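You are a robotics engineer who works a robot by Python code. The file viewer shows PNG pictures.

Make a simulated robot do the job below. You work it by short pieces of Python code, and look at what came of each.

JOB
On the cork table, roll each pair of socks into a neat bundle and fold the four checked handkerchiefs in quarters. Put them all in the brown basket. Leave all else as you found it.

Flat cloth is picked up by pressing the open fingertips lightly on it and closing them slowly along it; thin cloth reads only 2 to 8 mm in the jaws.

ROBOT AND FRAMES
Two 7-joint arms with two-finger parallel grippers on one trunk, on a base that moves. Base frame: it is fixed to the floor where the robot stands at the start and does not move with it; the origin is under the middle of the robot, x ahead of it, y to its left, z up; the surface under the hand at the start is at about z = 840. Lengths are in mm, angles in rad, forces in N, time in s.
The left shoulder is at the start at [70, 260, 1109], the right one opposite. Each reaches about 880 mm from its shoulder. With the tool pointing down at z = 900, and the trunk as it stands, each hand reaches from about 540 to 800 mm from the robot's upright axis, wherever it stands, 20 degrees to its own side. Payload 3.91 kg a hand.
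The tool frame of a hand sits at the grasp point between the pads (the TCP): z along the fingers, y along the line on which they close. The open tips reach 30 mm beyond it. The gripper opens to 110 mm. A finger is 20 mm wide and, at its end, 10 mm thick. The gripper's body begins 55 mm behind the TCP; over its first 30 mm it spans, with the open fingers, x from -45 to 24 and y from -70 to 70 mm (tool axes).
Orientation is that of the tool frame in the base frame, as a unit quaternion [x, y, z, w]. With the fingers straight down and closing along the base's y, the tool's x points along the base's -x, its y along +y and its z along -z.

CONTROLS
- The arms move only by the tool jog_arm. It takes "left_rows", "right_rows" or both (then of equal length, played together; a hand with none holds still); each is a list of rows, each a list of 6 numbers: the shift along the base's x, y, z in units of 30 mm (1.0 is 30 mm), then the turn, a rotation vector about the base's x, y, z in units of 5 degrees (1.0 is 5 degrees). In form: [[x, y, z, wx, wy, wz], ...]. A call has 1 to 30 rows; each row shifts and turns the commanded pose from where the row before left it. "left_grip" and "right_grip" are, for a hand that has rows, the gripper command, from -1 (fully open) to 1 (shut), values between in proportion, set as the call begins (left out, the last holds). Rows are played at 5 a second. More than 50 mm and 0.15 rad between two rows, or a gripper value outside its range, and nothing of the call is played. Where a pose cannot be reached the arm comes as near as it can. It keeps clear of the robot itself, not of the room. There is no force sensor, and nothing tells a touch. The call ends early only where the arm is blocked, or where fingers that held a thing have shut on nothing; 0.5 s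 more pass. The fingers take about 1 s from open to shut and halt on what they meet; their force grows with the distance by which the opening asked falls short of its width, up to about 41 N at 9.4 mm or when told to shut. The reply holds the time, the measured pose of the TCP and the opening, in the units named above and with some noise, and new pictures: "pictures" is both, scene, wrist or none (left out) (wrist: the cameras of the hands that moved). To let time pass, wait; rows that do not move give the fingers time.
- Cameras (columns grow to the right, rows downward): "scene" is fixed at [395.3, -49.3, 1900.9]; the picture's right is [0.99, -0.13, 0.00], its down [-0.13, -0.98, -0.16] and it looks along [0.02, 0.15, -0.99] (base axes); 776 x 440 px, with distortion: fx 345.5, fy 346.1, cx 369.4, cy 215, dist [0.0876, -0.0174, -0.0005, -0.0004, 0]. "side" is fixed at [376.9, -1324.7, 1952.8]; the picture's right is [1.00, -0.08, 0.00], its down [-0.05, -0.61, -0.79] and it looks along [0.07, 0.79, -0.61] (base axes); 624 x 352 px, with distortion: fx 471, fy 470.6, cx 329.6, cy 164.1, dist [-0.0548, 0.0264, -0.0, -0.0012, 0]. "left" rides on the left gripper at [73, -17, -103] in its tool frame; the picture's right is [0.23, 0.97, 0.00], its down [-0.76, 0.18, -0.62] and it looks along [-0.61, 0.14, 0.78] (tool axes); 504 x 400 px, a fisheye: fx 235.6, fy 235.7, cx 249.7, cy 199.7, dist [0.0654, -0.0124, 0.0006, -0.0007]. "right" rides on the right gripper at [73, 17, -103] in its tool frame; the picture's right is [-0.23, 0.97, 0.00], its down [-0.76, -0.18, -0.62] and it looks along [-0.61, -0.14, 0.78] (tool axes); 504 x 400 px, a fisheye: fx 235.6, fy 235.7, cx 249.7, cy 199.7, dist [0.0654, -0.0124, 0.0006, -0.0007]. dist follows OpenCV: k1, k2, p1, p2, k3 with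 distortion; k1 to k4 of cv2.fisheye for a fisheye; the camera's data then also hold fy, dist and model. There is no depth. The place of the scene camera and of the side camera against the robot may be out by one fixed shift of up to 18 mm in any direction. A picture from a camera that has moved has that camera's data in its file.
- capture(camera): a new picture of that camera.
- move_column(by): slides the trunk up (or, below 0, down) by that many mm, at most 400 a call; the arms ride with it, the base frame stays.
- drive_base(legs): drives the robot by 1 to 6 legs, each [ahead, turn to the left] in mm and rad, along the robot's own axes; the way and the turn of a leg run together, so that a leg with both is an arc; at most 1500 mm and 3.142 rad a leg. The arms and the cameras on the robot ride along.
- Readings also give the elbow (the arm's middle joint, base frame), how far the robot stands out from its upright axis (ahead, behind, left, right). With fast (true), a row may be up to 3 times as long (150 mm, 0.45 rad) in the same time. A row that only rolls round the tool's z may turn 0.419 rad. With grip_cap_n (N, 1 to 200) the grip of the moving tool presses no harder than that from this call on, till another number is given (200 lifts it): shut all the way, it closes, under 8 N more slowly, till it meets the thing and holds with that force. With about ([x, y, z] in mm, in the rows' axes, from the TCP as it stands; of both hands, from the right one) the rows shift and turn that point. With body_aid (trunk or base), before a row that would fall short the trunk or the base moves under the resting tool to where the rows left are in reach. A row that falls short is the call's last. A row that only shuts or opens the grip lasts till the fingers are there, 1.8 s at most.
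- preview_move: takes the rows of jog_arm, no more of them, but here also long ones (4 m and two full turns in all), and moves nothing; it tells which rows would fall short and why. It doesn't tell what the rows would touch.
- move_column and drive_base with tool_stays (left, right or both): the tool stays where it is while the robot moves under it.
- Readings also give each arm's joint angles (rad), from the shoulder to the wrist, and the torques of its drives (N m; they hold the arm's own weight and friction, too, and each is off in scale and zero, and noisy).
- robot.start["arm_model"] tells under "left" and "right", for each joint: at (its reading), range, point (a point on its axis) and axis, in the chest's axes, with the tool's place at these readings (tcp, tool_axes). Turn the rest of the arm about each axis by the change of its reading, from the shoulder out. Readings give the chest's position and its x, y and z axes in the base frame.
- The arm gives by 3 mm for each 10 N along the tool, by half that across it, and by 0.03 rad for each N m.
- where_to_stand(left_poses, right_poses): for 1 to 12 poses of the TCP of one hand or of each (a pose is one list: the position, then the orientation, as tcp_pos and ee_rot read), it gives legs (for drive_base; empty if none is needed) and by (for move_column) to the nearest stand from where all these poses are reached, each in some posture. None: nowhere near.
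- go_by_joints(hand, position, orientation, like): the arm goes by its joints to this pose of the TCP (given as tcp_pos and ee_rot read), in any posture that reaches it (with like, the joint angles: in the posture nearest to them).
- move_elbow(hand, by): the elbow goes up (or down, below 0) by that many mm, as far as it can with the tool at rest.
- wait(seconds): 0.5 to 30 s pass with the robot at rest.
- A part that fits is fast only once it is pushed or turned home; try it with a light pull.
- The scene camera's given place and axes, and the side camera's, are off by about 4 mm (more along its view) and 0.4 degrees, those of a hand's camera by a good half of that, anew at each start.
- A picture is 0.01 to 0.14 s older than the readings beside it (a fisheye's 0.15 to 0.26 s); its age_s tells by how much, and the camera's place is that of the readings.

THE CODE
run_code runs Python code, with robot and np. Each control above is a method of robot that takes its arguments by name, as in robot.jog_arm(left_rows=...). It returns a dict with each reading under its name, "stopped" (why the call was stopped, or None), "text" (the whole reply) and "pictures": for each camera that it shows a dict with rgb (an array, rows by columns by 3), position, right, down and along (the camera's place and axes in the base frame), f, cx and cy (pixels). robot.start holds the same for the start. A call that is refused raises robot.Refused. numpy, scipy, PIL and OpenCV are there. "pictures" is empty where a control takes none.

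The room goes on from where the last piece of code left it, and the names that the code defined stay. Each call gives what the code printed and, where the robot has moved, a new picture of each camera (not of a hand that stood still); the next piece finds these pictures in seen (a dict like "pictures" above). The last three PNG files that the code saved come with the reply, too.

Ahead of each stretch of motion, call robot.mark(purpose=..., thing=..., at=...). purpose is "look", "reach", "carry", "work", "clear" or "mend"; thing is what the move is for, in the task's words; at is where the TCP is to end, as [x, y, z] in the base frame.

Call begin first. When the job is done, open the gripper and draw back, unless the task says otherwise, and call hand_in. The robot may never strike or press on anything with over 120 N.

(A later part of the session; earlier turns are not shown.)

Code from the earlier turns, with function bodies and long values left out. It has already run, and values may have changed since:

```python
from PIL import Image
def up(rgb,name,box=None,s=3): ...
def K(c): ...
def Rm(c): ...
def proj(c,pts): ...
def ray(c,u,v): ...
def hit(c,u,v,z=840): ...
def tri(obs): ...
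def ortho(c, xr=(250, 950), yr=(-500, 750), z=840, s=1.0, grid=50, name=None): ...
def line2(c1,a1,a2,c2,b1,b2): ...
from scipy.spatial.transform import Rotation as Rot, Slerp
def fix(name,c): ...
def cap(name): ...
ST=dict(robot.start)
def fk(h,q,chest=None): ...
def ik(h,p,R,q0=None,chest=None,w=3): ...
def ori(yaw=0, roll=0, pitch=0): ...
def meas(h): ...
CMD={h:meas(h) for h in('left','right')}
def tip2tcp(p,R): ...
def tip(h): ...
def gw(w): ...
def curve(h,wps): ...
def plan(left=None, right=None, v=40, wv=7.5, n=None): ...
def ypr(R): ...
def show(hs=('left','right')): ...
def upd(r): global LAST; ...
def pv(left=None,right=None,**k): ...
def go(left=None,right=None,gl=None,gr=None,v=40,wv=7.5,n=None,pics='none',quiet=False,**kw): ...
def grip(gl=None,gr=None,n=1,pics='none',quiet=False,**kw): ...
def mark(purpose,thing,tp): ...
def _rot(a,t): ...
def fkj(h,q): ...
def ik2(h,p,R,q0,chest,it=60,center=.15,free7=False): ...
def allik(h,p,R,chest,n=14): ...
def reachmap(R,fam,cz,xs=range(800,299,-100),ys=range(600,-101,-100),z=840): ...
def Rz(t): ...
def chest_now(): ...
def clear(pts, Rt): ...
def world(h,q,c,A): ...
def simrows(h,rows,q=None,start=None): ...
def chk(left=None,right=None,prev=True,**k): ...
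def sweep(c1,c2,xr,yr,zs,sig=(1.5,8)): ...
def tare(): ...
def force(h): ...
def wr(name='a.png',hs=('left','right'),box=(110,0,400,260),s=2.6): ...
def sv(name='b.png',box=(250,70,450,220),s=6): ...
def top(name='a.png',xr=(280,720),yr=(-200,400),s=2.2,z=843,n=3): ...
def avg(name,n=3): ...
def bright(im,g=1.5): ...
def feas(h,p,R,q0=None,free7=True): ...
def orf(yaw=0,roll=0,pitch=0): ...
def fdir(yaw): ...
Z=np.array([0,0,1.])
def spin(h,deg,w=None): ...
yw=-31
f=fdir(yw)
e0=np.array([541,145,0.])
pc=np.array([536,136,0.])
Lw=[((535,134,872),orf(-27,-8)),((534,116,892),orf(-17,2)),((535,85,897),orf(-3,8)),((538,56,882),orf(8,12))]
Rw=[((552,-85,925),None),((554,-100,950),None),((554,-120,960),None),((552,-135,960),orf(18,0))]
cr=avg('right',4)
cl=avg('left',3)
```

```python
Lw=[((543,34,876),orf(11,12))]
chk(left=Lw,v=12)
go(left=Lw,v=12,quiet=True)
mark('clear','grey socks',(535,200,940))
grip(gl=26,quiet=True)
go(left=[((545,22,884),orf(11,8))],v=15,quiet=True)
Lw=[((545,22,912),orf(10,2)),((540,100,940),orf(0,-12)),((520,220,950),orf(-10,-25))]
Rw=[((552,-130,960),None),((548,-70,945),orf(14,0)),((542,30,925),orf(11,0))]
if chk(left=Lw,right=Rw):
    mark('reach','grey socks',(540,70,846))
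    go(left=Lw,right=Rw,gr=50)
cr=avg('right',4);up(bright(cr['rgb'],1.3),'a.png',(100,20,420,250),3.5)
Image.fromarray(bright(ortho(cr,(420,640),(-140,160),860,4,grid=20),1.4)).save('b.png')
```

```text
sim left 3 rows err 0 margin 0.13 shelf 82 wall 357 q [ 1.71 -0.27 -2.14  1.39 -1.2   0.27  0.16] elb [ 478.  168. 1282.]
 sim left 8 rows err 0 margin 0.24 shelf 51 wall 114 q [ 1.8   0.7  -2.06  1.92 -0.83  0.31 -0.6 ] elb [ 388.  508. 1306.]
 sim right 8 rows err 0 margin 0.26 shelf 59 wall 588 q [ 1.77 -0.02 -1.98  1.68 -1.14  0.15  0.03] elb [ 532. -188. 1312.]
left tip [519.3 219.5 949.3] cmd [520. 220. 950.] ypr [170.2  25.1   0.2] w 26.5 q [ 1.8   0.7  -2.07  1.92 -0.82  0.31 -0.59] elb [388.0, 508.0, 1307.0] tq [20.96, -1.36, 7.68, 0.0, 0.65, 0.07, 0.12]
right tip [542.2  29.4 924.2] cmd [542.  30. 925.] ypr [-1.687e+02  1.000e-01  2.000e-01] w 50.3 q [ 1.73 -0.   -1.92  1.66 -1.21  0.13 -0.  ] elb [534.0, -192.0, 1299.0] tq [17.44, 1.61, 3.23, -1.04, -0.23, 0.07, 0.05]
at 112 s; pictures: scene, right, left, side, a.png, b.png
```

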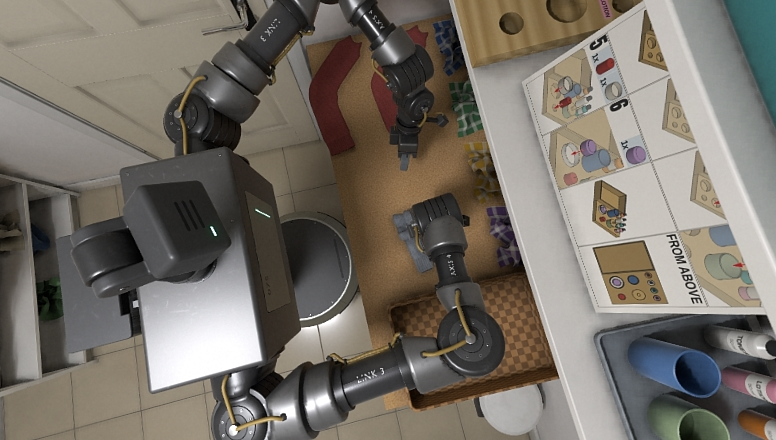

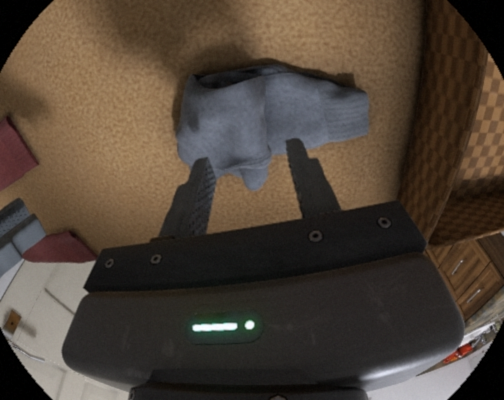

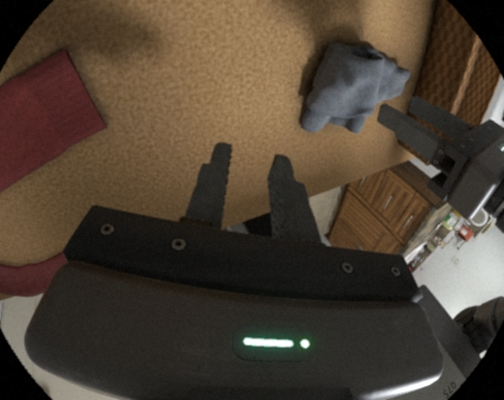

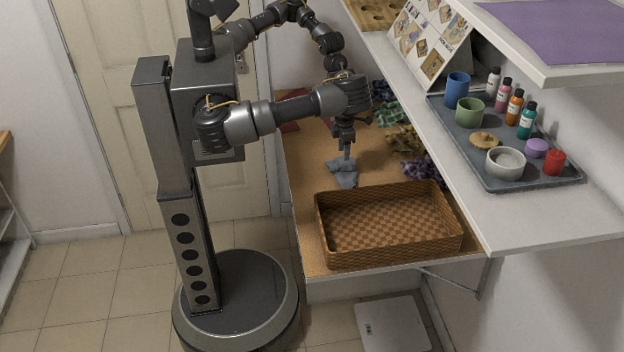

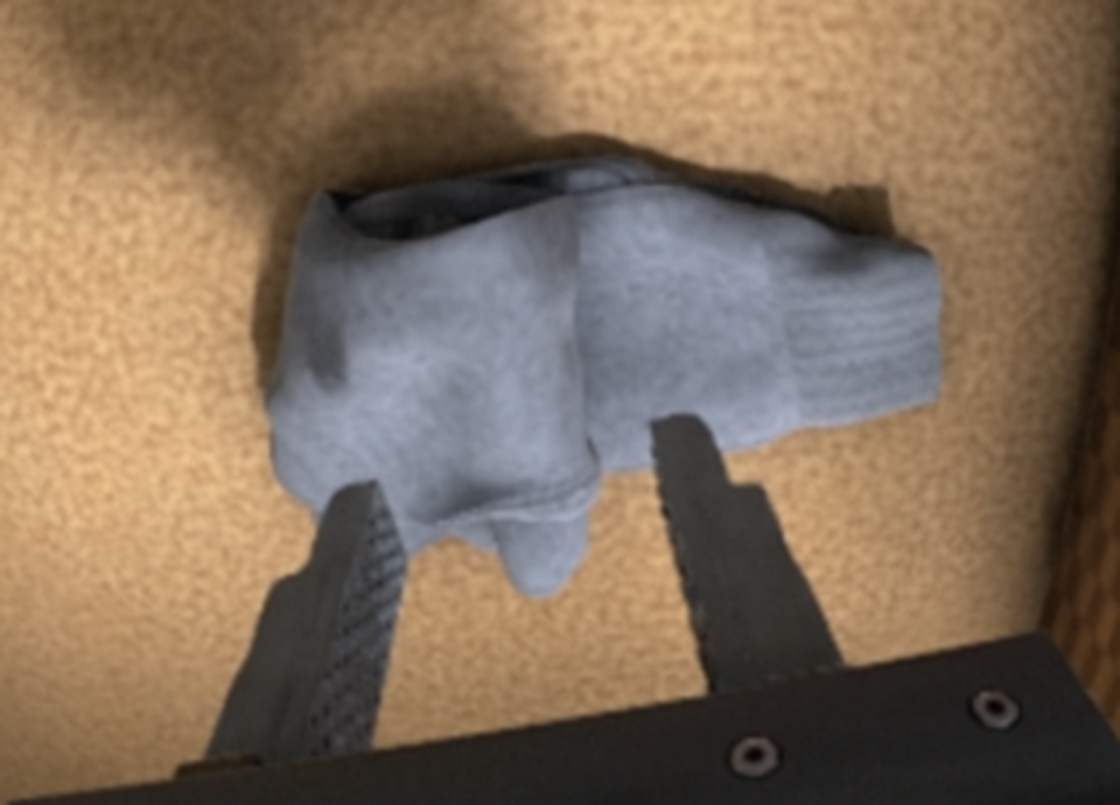

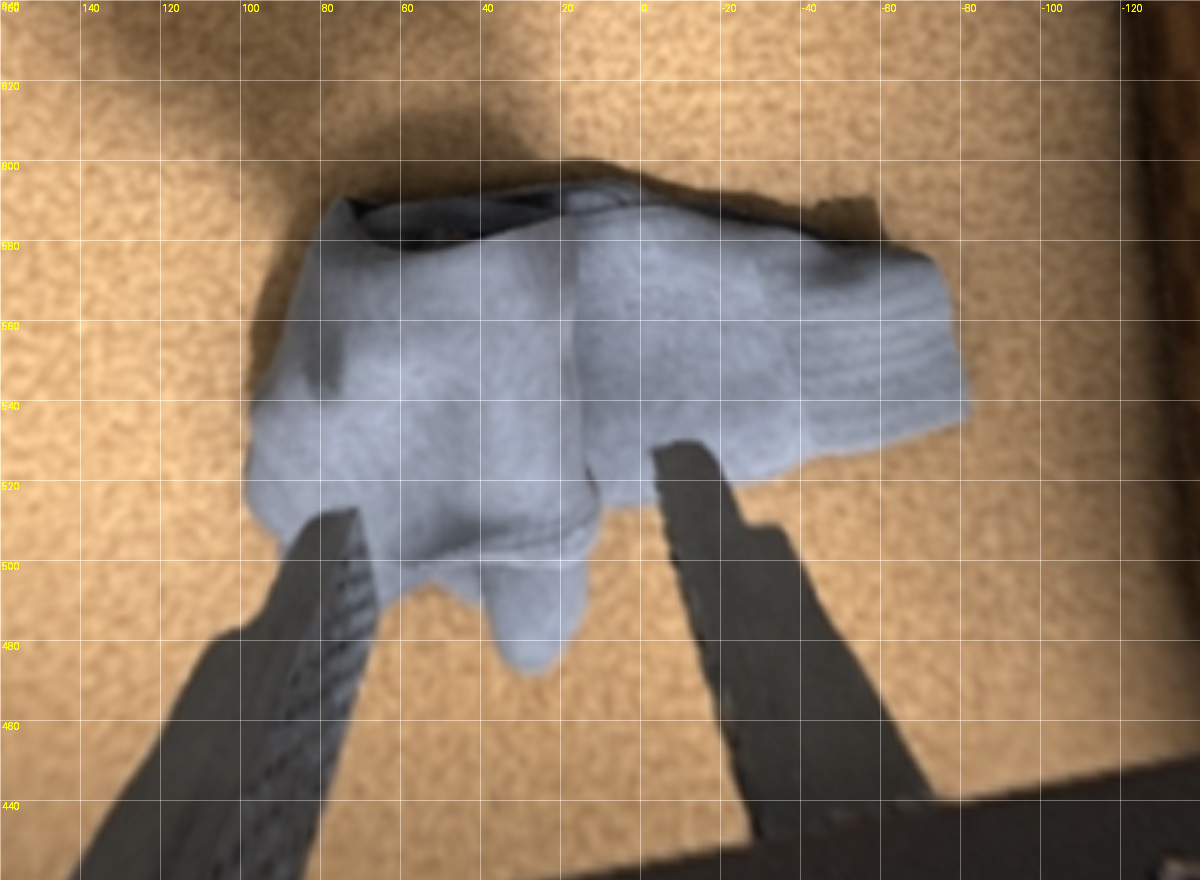

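```python
Rw=[((538,72,905),orf(10,-4)),((537,80,870),orf(10,-9)),((537,79,844),None)]
if chk(right=Rw,v=25):
    go(right=Rw,v=25,gr=52)
    grip(gr=0,grip_cap_n=12)
    wr('a.png',hs=('right',),box=(120,20,400,240),s=3.5)
    Rw=[((538,77,872),orf(10,0)),((541,58,897),orf(10,14)),((546,25,900),orf(10,30)),((552,-8,884),orf(10,44))]
    if ST['right_gripper_width']>6 and chk(right=Rw,v=15):
        mark('work','grey socks',Rw[-1][0])
        go(right=Rw,v=15)
        wr('b.png',hs=('right',),box=(120,20,400,240),s=3.5)
        cl=avg('left',4);up(bright(cl['rgb'],1.3),'c.png',(260,0,480,170),5)
```

```text
sim right 6 rows err 0 margin 0.09 shelf 61 wall 523 q [ 1.61 -0.32 -2.12  1.29 -1.2   0.18 -0.03] elb [ 500.  -84. 1246.]
right tip [537.2  78.2 848.6] cmd [537.  79. 844.] ypr [-170.1   10.1   -0.4] w 50.3 q [ 1.59 -0.31 -2.08  1.27 -1.26  0.15 -0.05] elb [499.0, -83.1, 1242.0] tq [11.99, 0.87, 1.46, -0.75, 0.51, 0.3, 0.1]
right tip [537.4  76.3 849.2] cmd [537.  79. 844.] ypr [-170.1    9.8   -0.4] w 21.6 q [ 1.59 -0.3  -2.07  1.28 -1.26  0.15 -0.04] elb [501.0, -85.0, 1242.0] tq [11.43, -0.05, 1.55, -1.32, 1.29, 0.2, 0.04]
 sim right 10 rows err 0 margin 0.14 shelf 55 wall 528 q [ 1.38  0.6  -1.84  1.8  -0.56  0.14 -0.49] elb [ 504. -416. 1181.]
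right tip [552.1  -8.  884.3] cmd [552.  -8. 884.] ypr [-170.4  -43.9    0.3] w 8.0 q [ 1.4   0.6  -1.85  1.8  -0.55  0.14 -0.48] elb [505.0, -416.0, 1183.0] tq [16.91, 1.41, 3.68, 1.25, 0.69, 0.28, 0.05]
at 120 s; pictures: scene, right, side, a.png, b.png, c.png
```

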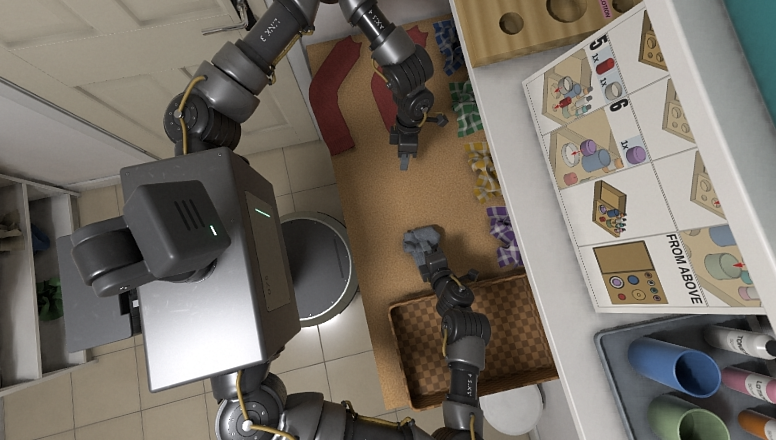

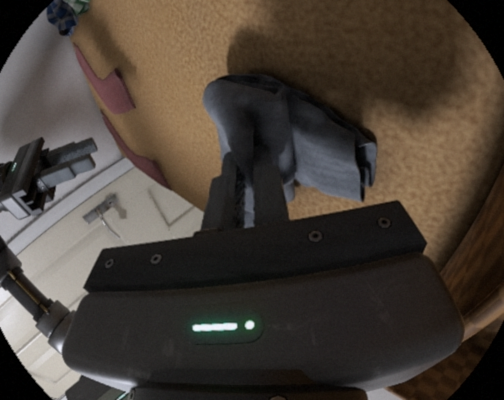

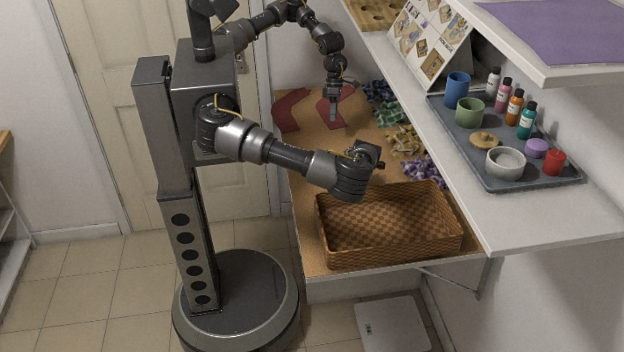

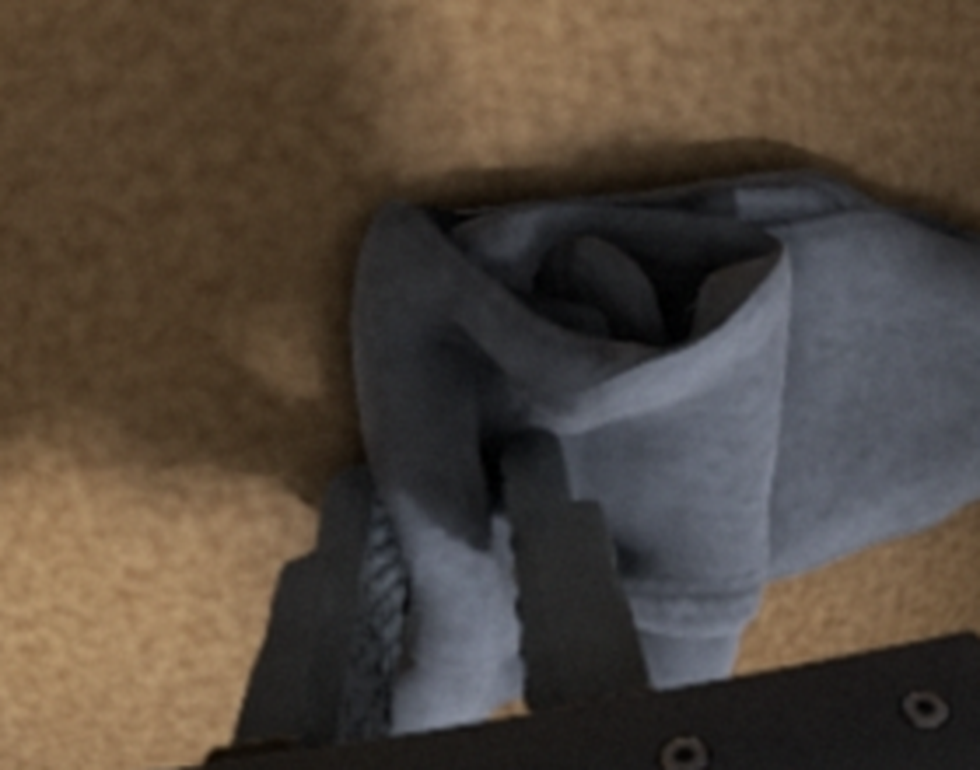

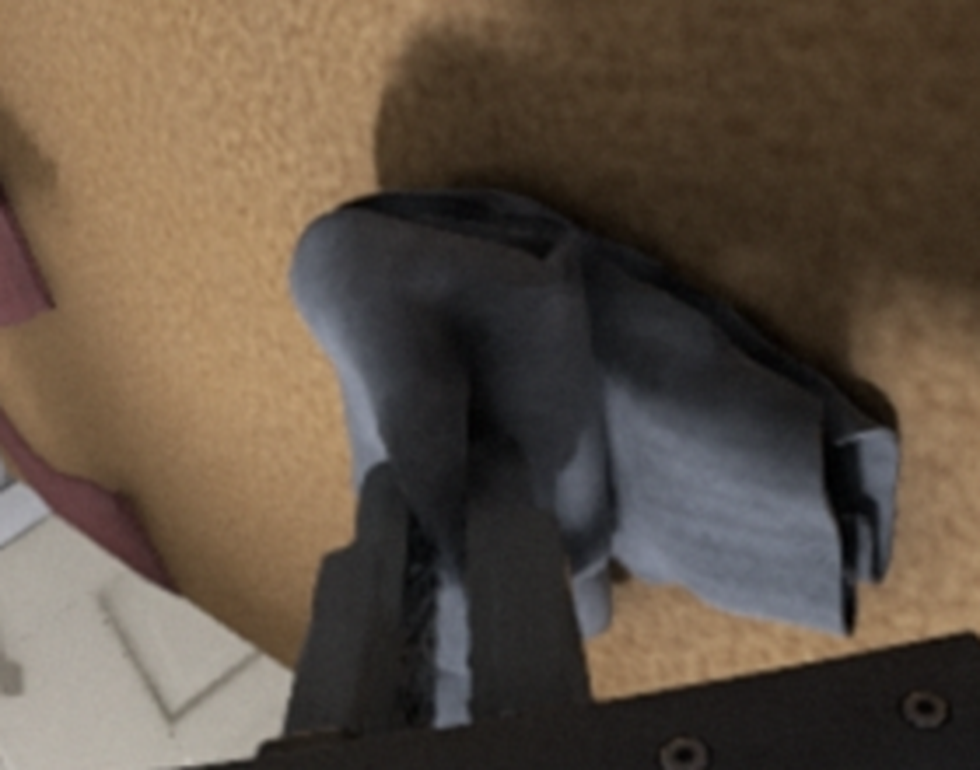

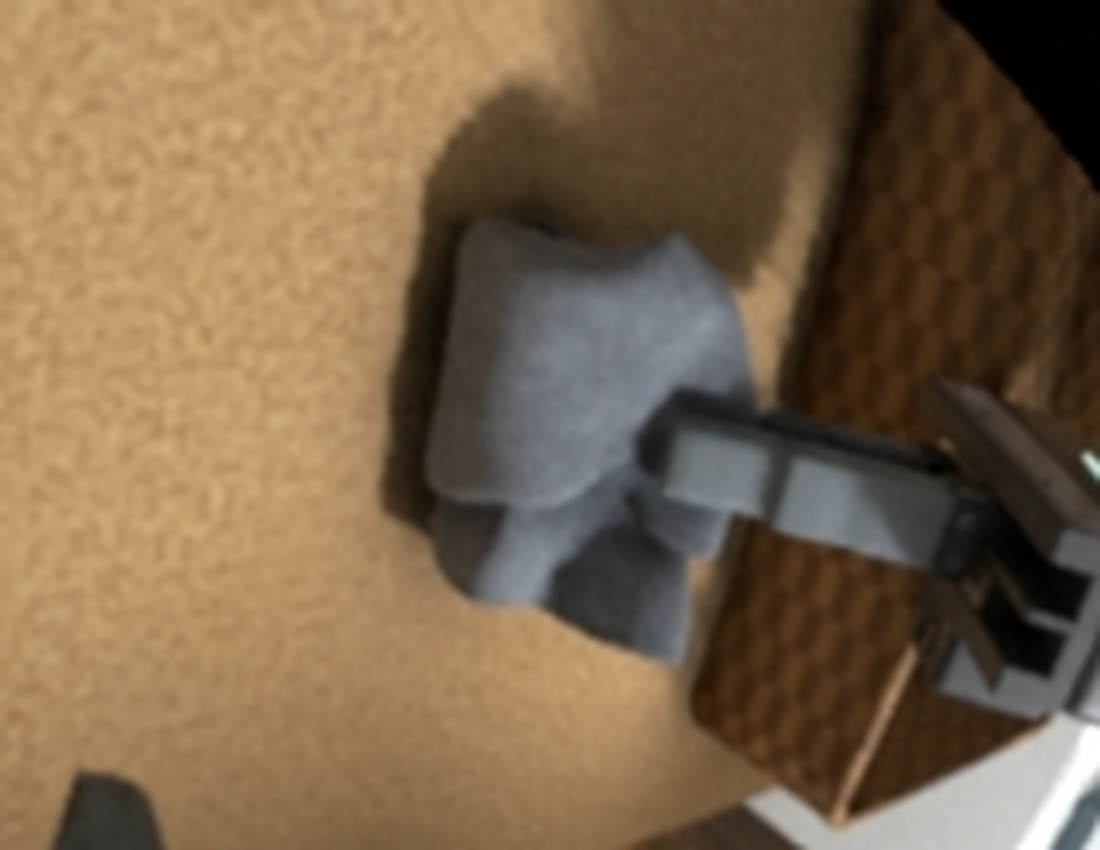

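```python
Rw=[((555,-30,876),orf(10,37))]
go(right=Rw,v=12,quiet=True)
grip(gr=24,quiet=True)
go(right=[((557,-44,890),orf(10,35))],v=15,quiet=True)
Rw=[((556,-42,915),orf(10,26)),((550,-10,922),orf(10,5)),((546,16,910),orf(10,-10))]
if chk(right=Rw):
    mark('reach','grey socks',(545,20,848))
    go(right=Rw,gr=52)
cr=avg('right',4);up(bright(cr['rgb'],1.3),'a.png',(100,20,420,250),3.5)
Image.fromarray(bright(ortho(cr,(420,640),(-140,160),860,4,grid=20),1.4)).save('b.png')
top('c.png',xr=(430,680),yr=(-180,160),s=3,z=860);
```

```text
sim right 8 rows err 0 margin 0.22 shelf 52 wall 586 q [ 1.76 -0.13 -2.04  1.57 -1.25  0.19  0.04] elb [ 522. -146. 1305.]
right tip [545.7  15.2 909.5] cmd [546.  16. 910.] ypr [-1.699e+02  1.030e+01 -1.000e-01] w 52.1 q [ 1.78 -0.14 -2.07  1.58 -1.22  0.21  0.05] elb [520.0, -143.0, 1311.0] tq [17.26, 2.85, 2.53, -2.23, -0.52, 0.05, 0.07]
at 125 s; pictures: scene, right, side, a.png, b.png, c.png
```

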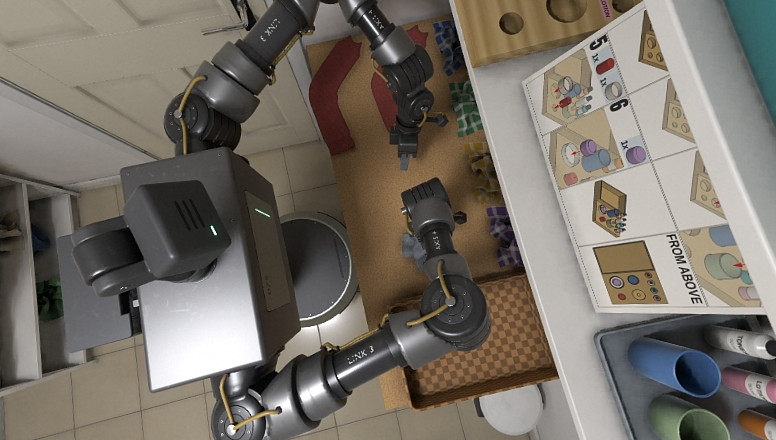

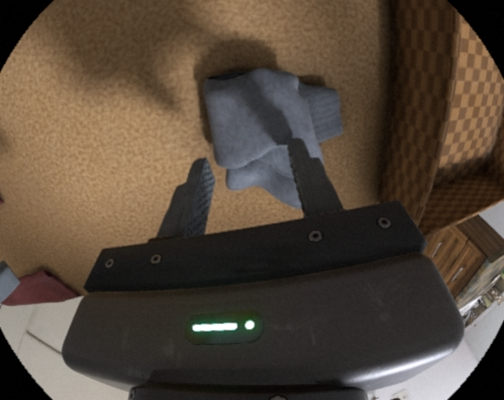

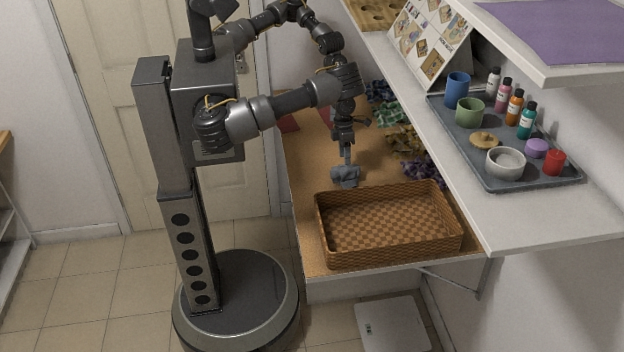

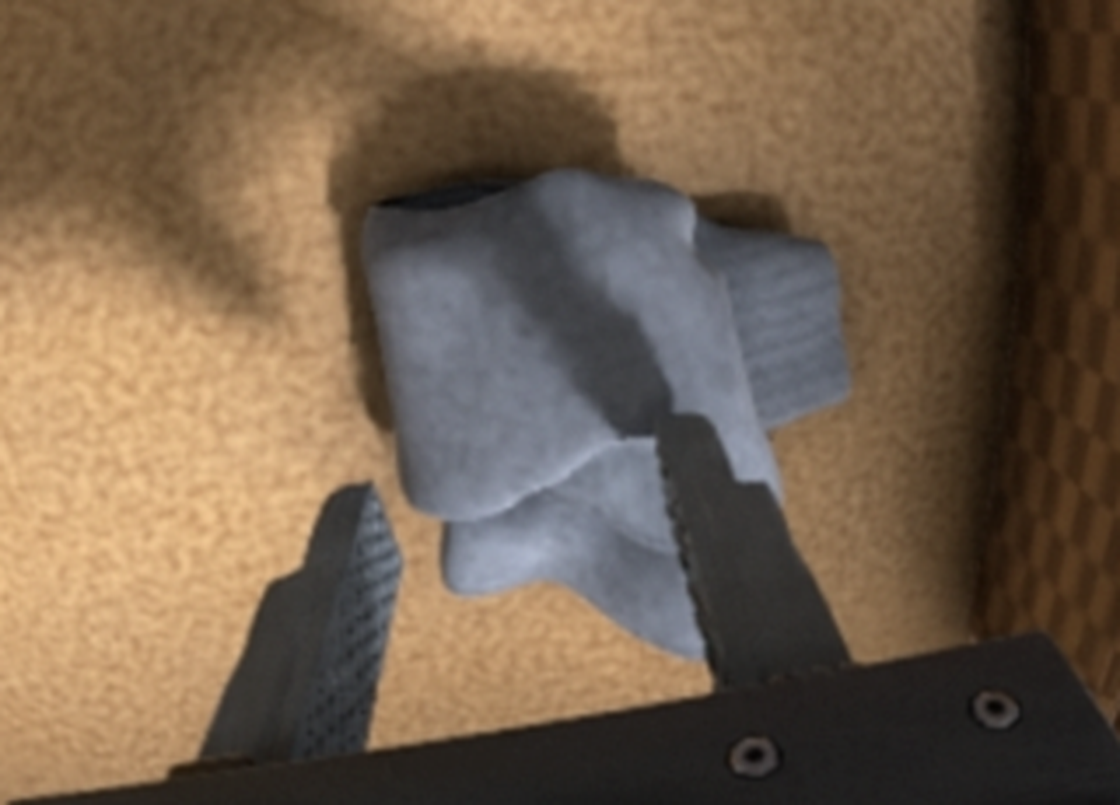

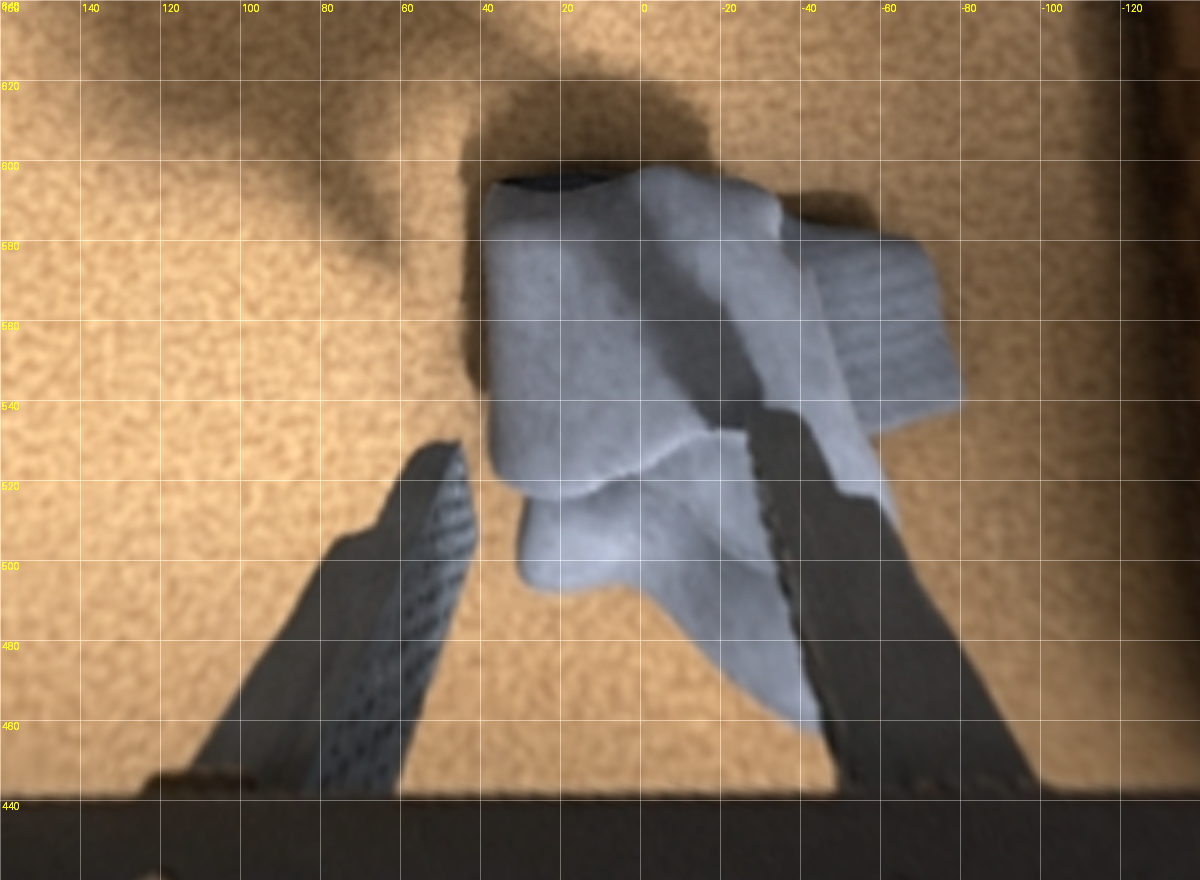

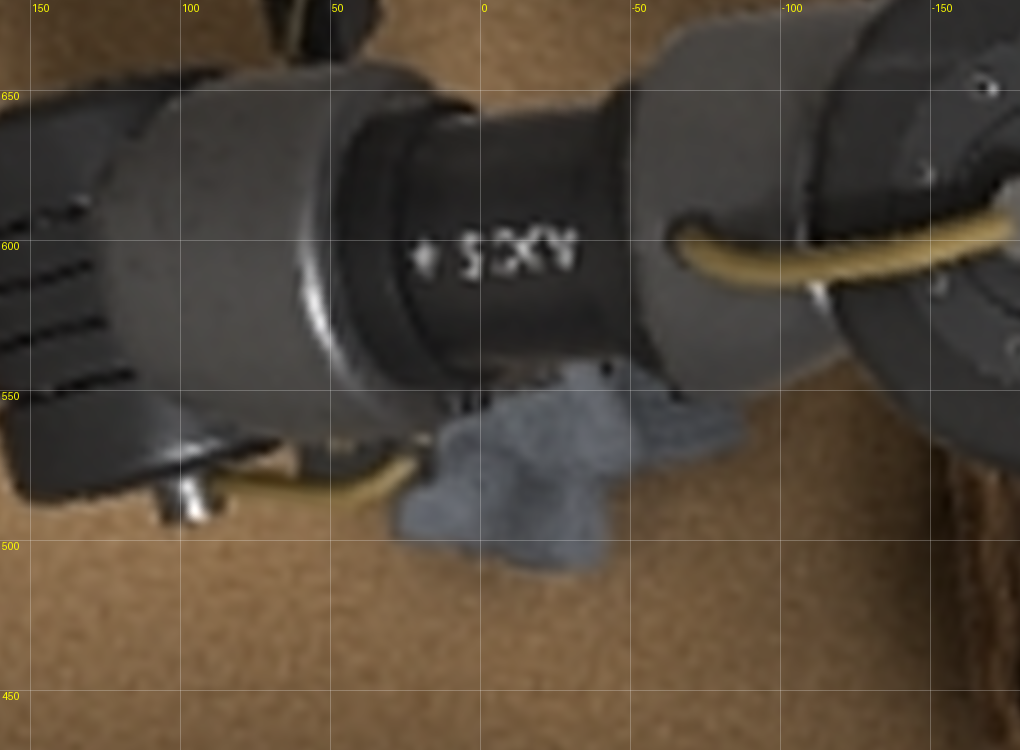

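```python
Rw=[((548,17,875),orf(6,-13)),((548,17,846),None)]
if chk(right=Rw,v=25):
    go(right=Rw,v=25,gr=52,quiet=True)
    grip(gr=0,grip_cap_n=14)
    wr('a.png',hs=('right',),box=(120,20,400,240),s=3.5)
    Rw=[((546,35,862),orf(6,-6)),((540,90,875),orf(7,4)),((541,76,903),orf(8,14)),((545,35,908),orf(9,28)),((549,-2,897),orf(10,38)),((552,-28,878),orf(10,38))]
    if ST['right_gripper_width']>6 and chk(right=Rw,v=18):
        mark('work','grey socks',Rw[-1][0])
        go(right=Rw,v=18)
        wr('b.png',hs=('right',),box=(120,20,400,240),s=3.5)
        cl=avg('left',4);up(bright(cl['rgb'],1.3),'c.png',(260,0,480,170),5)
```

```text
sim right 4 rows err 0 margin 0.18 shelf 69 wall 573 q [ 1.65 -0.22 -2.18  1.42 -1.19  0.18  0.06] elb [ 515. -116. 1261.]
right tip [548.5  13.9 851.4] cmd [548.  17. 846.] ypr [-174.3   13.9   -0.5] w 26.7 q [ 1.65 -0.22 -2.16  1.42 -1.23  0.18  0.06] elb [515.0, -116.0, 1261.0] tq [11.74, 0.78, 2.11, -1.57, 1.4, 0.07, 0.0]
 sim right 14 rows err 0 margin 0.22 shelf 55 wall 534 q [ 1.47  0.59 -1.94  1.83 -0.58  0.11 -0.44] elb [ 510. -412. 1206.]
right tip [551.3 -28.4 877.3] cmd [552. -28. 878.] ypr [-1.699e+02 -3.810e+01 -1.000e-01] w 14.8 q [ 1.48  0.59 -1.96  1.83 -0.56  0.1  -0.44] elb [511.0, -412.0, 1209.0] tq [16.96, 1.04, 3.66, 1.31, 0.63, 0.31, 0.06]
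at 136 s; pictures: scene, right, side, a.png, b.png, c.png
```

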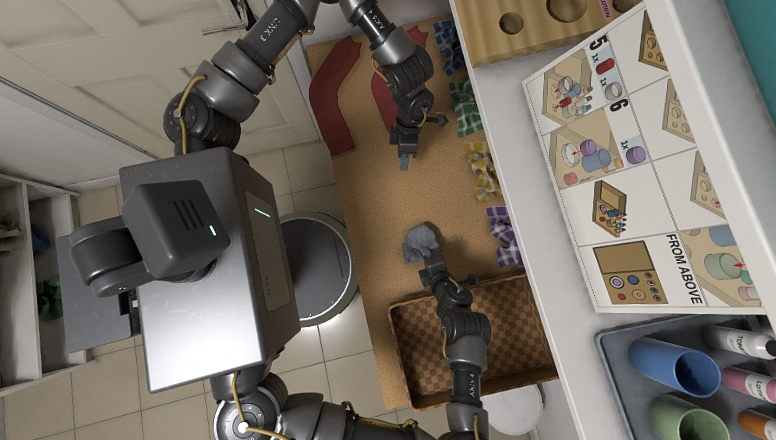

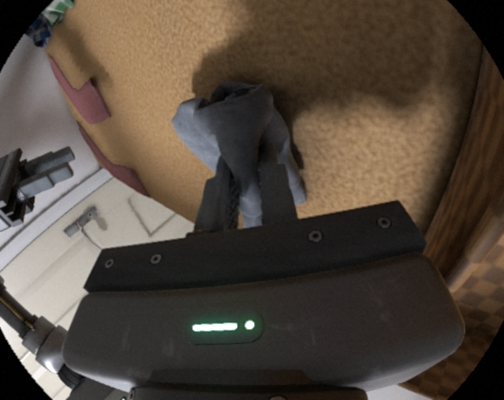

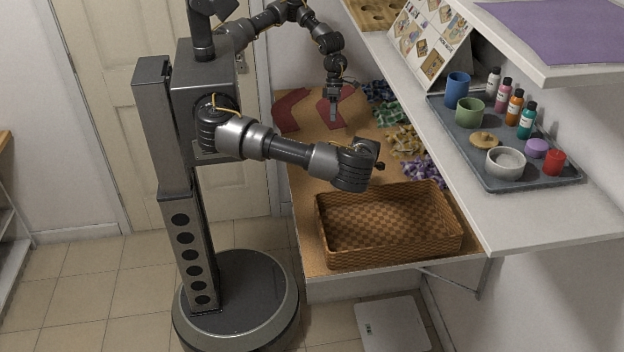

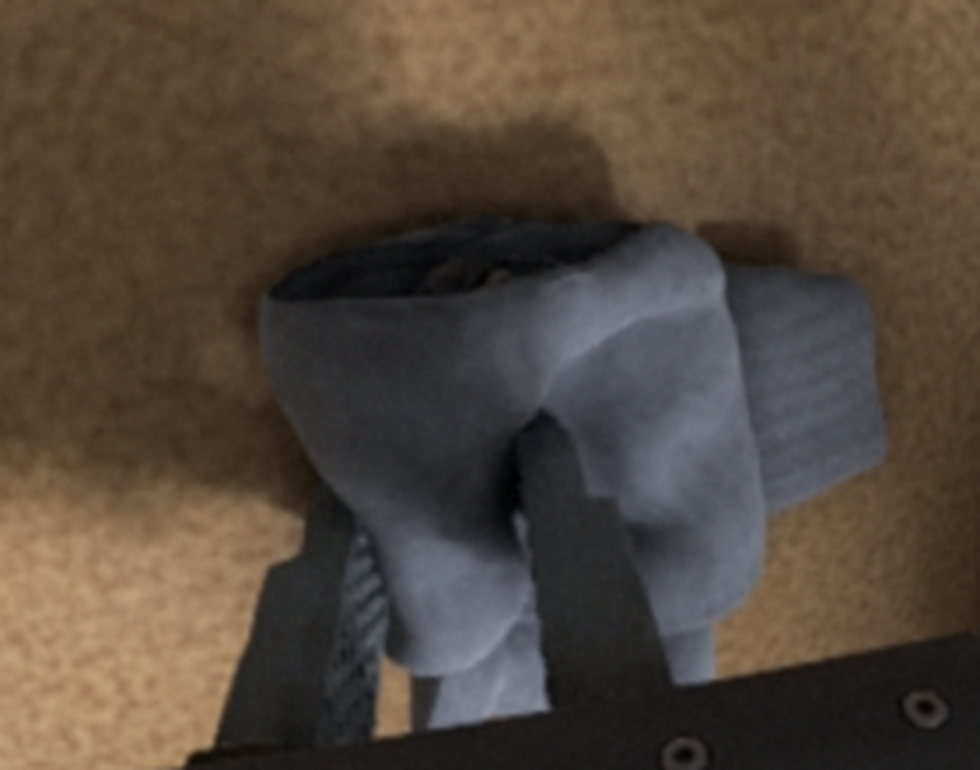

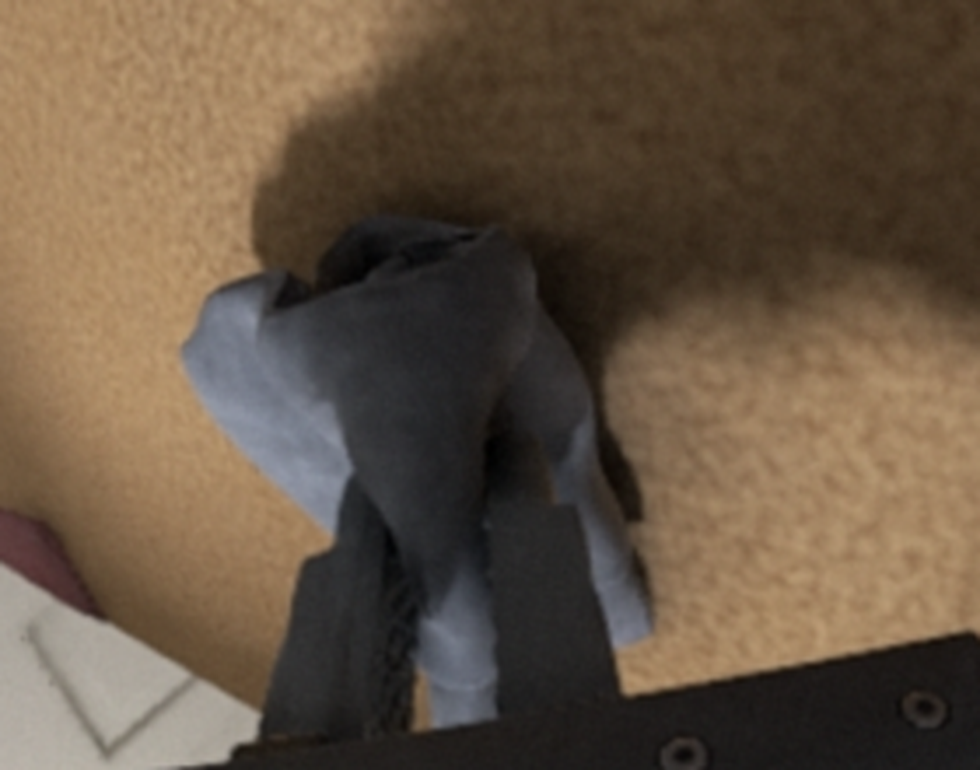

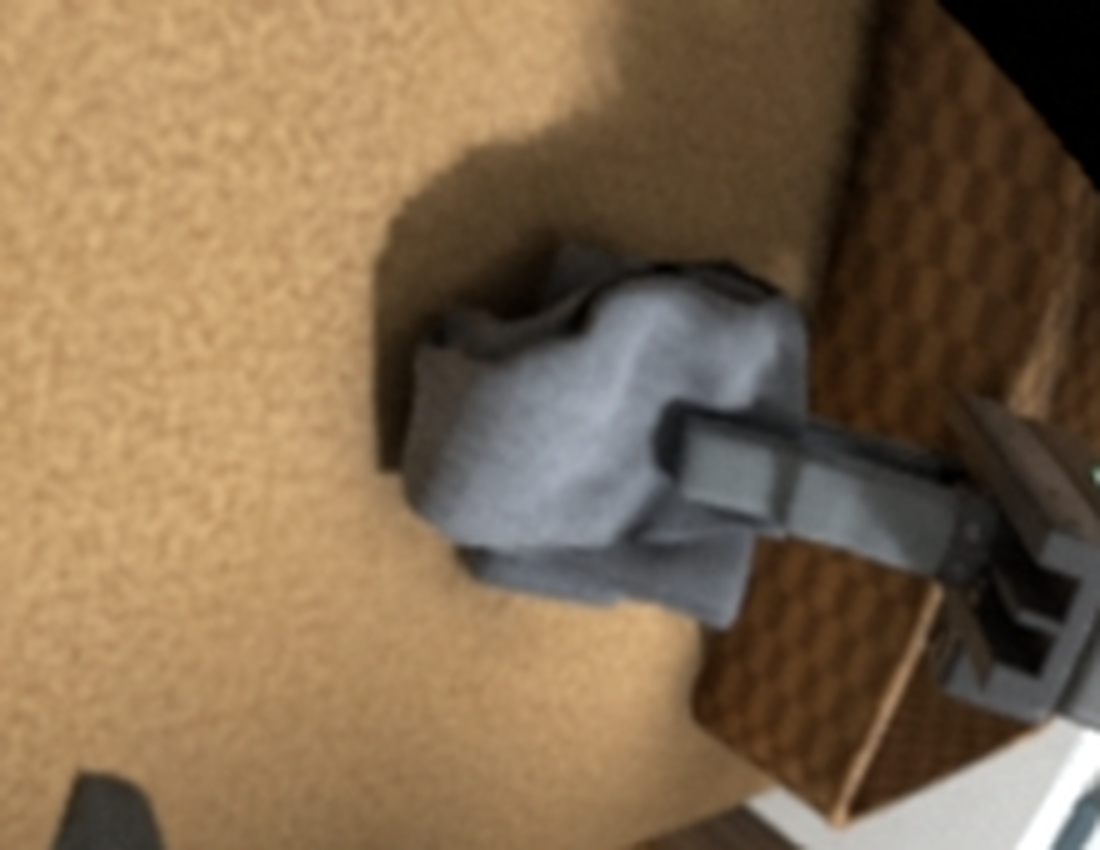

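```python
cr=avg('right',5);up(bright(cr['rgb'],2.0),'a.png',(150,60,330,230),6)
top('c.png',xr=(430,680),yr=(-140,160),s=4,z=860,n=5);
cl=avg('left',5);up(bright(cl['rgb'],1.9),'b.png',(320,30,440,140),9)
```

```text
at 136 s; pictures: a.png, c.png, b.png
```

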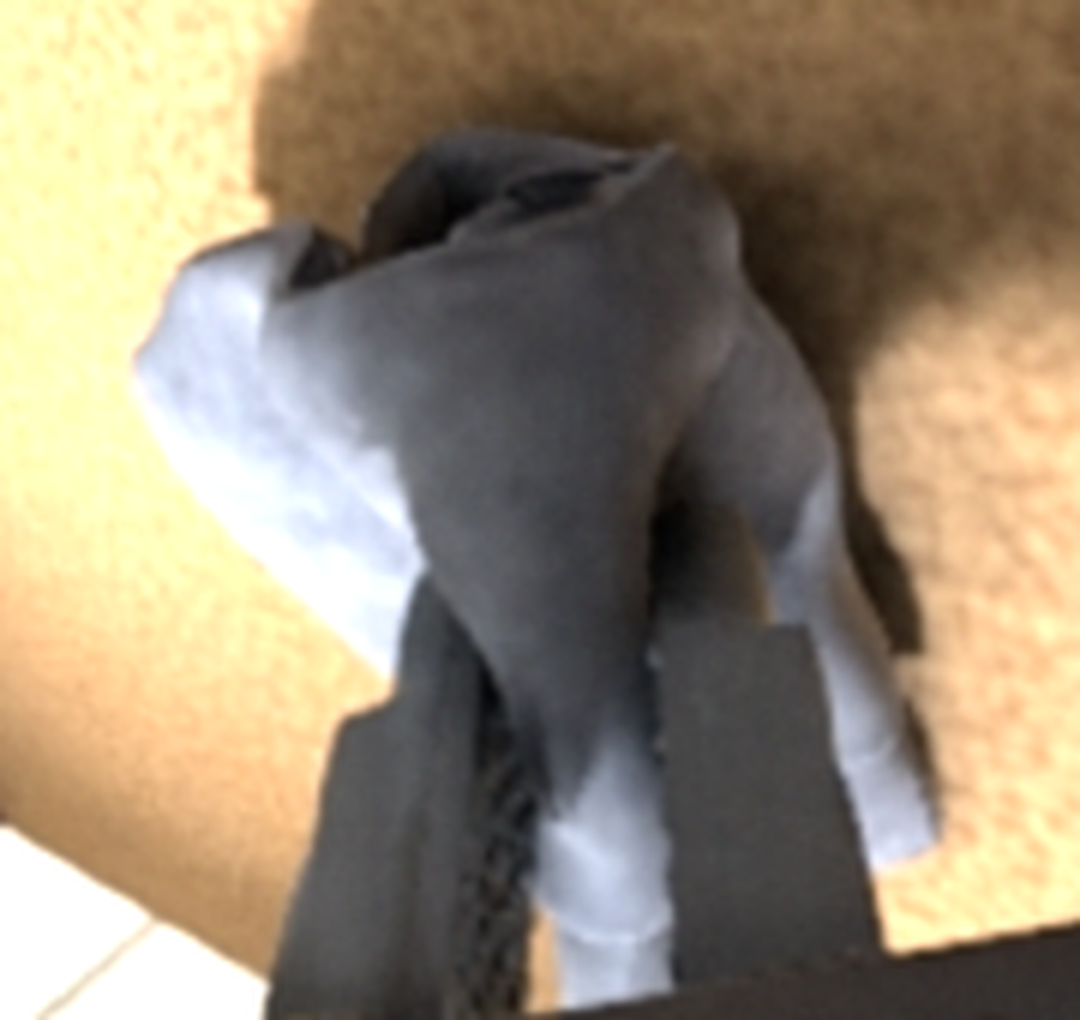

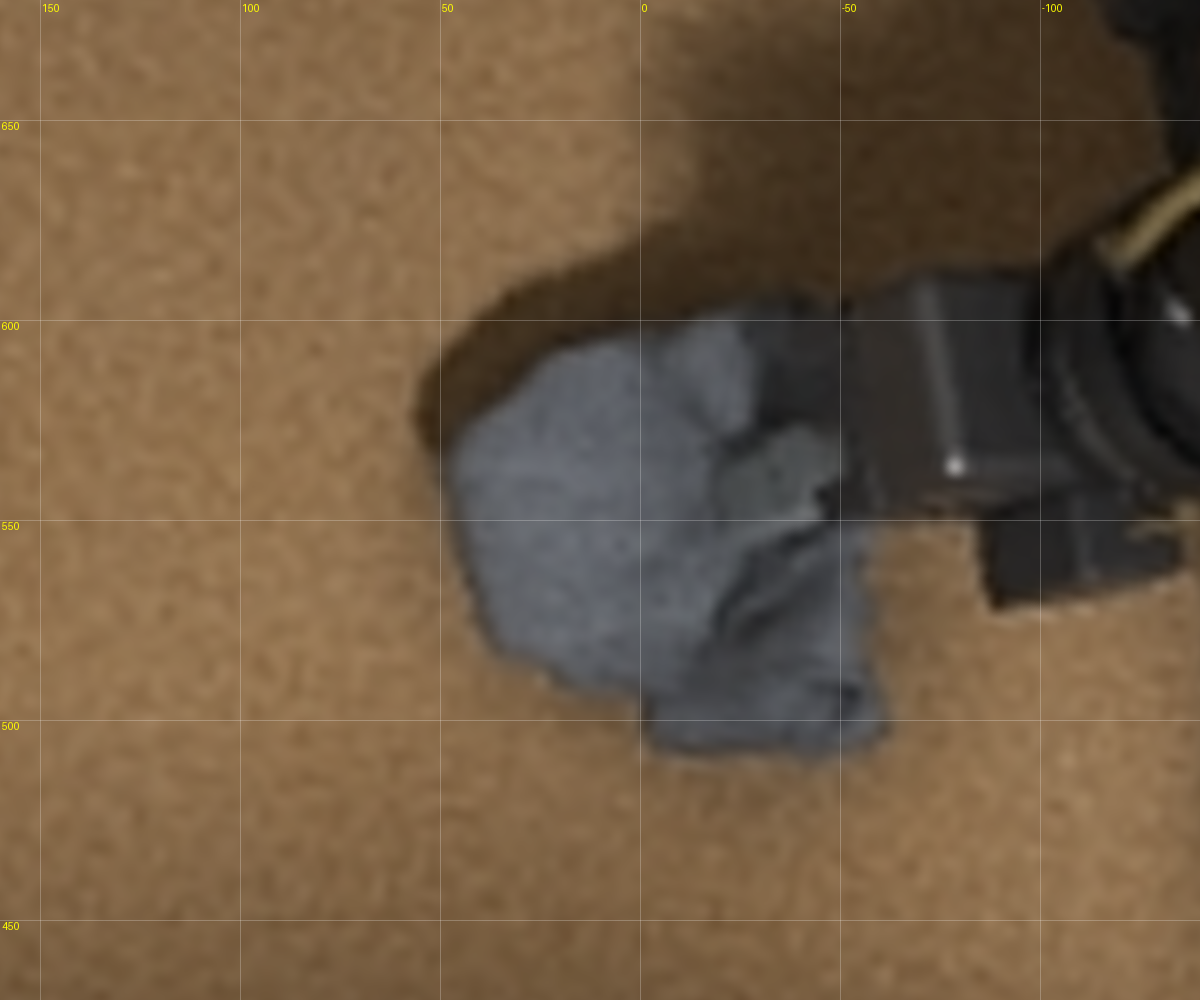

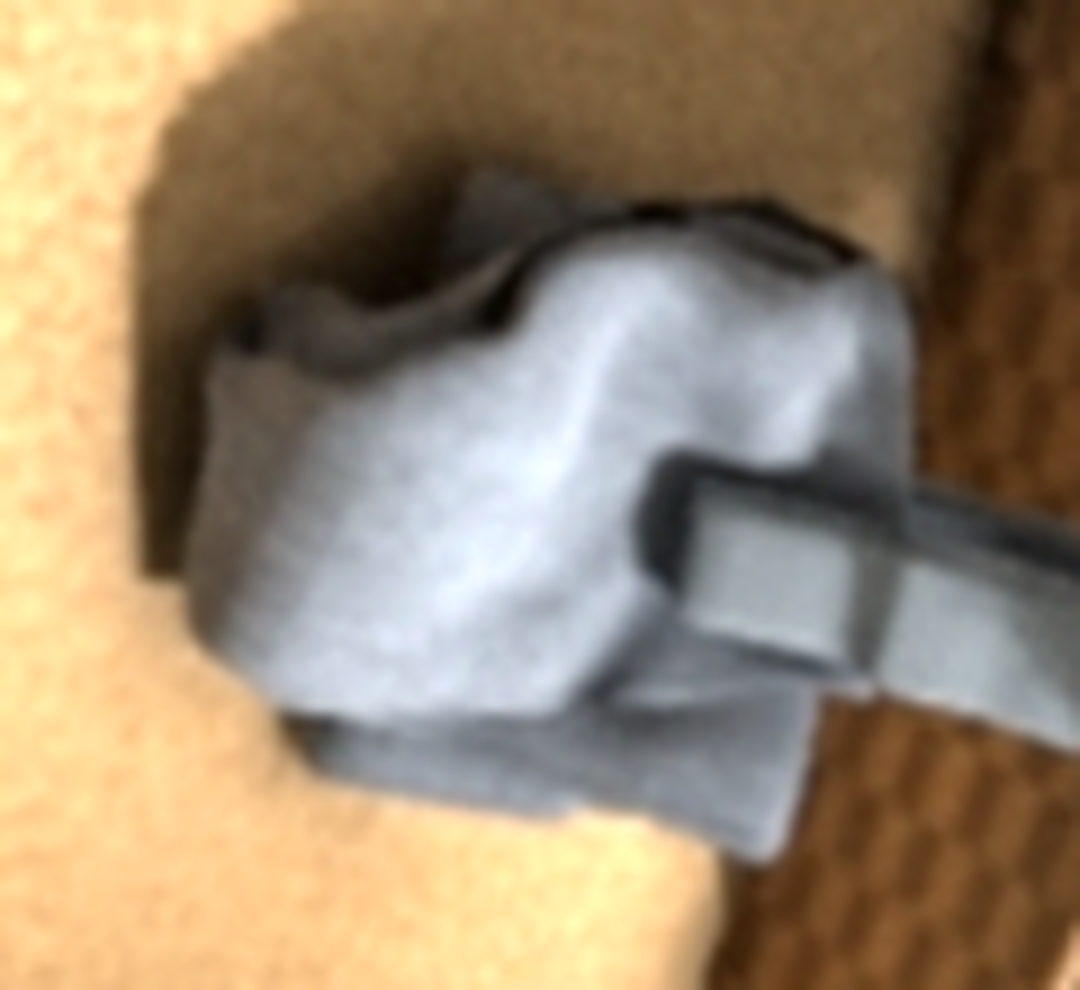

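```python
Rw=[((548,-25,940),orf(9,24)),((535,-70,1015),orf(7,8)),((520,-190,1028),orf(5,0)),((514,-280,1005),orf(5,-6)),((514,-288,955),orf(5,-8))]
if chk(right=Rw,v=35):
    mark('carry','grey sock bundle',(508,-225,893))
    go(right=Rw,v=35)
cr=avg('right',4);up(bright(cr['rgb'],1.5),'a.png',(60,0,420,250),3)
sv('b.png',(300,160,420,260),8)
```

```text
sim right 13 rows err 0 margin 0.21 shelf 55 wall 685 q [ 1.99  0.69 -2.22  2.25 -1.22  0.01 -0.09] elb [ 476. -451. 1358.]
right tip [ 513.3 -288.9  954. ] cmd [ 514. -288.  955.] ypr [-1.75e+02  7.80e+00 -1.00e-01] w 13.4 q [ 1.96  0.71 -2.18  2.25 -1.25  0.   -0.1 ] elb [474.0, -457.0, 1350.0] tq [14.56, -0.76, 2.23, -0.91, -0.65, 0.17, 0.0]
at 140 s; pictures: scene, right, side, a.png, b.png
```

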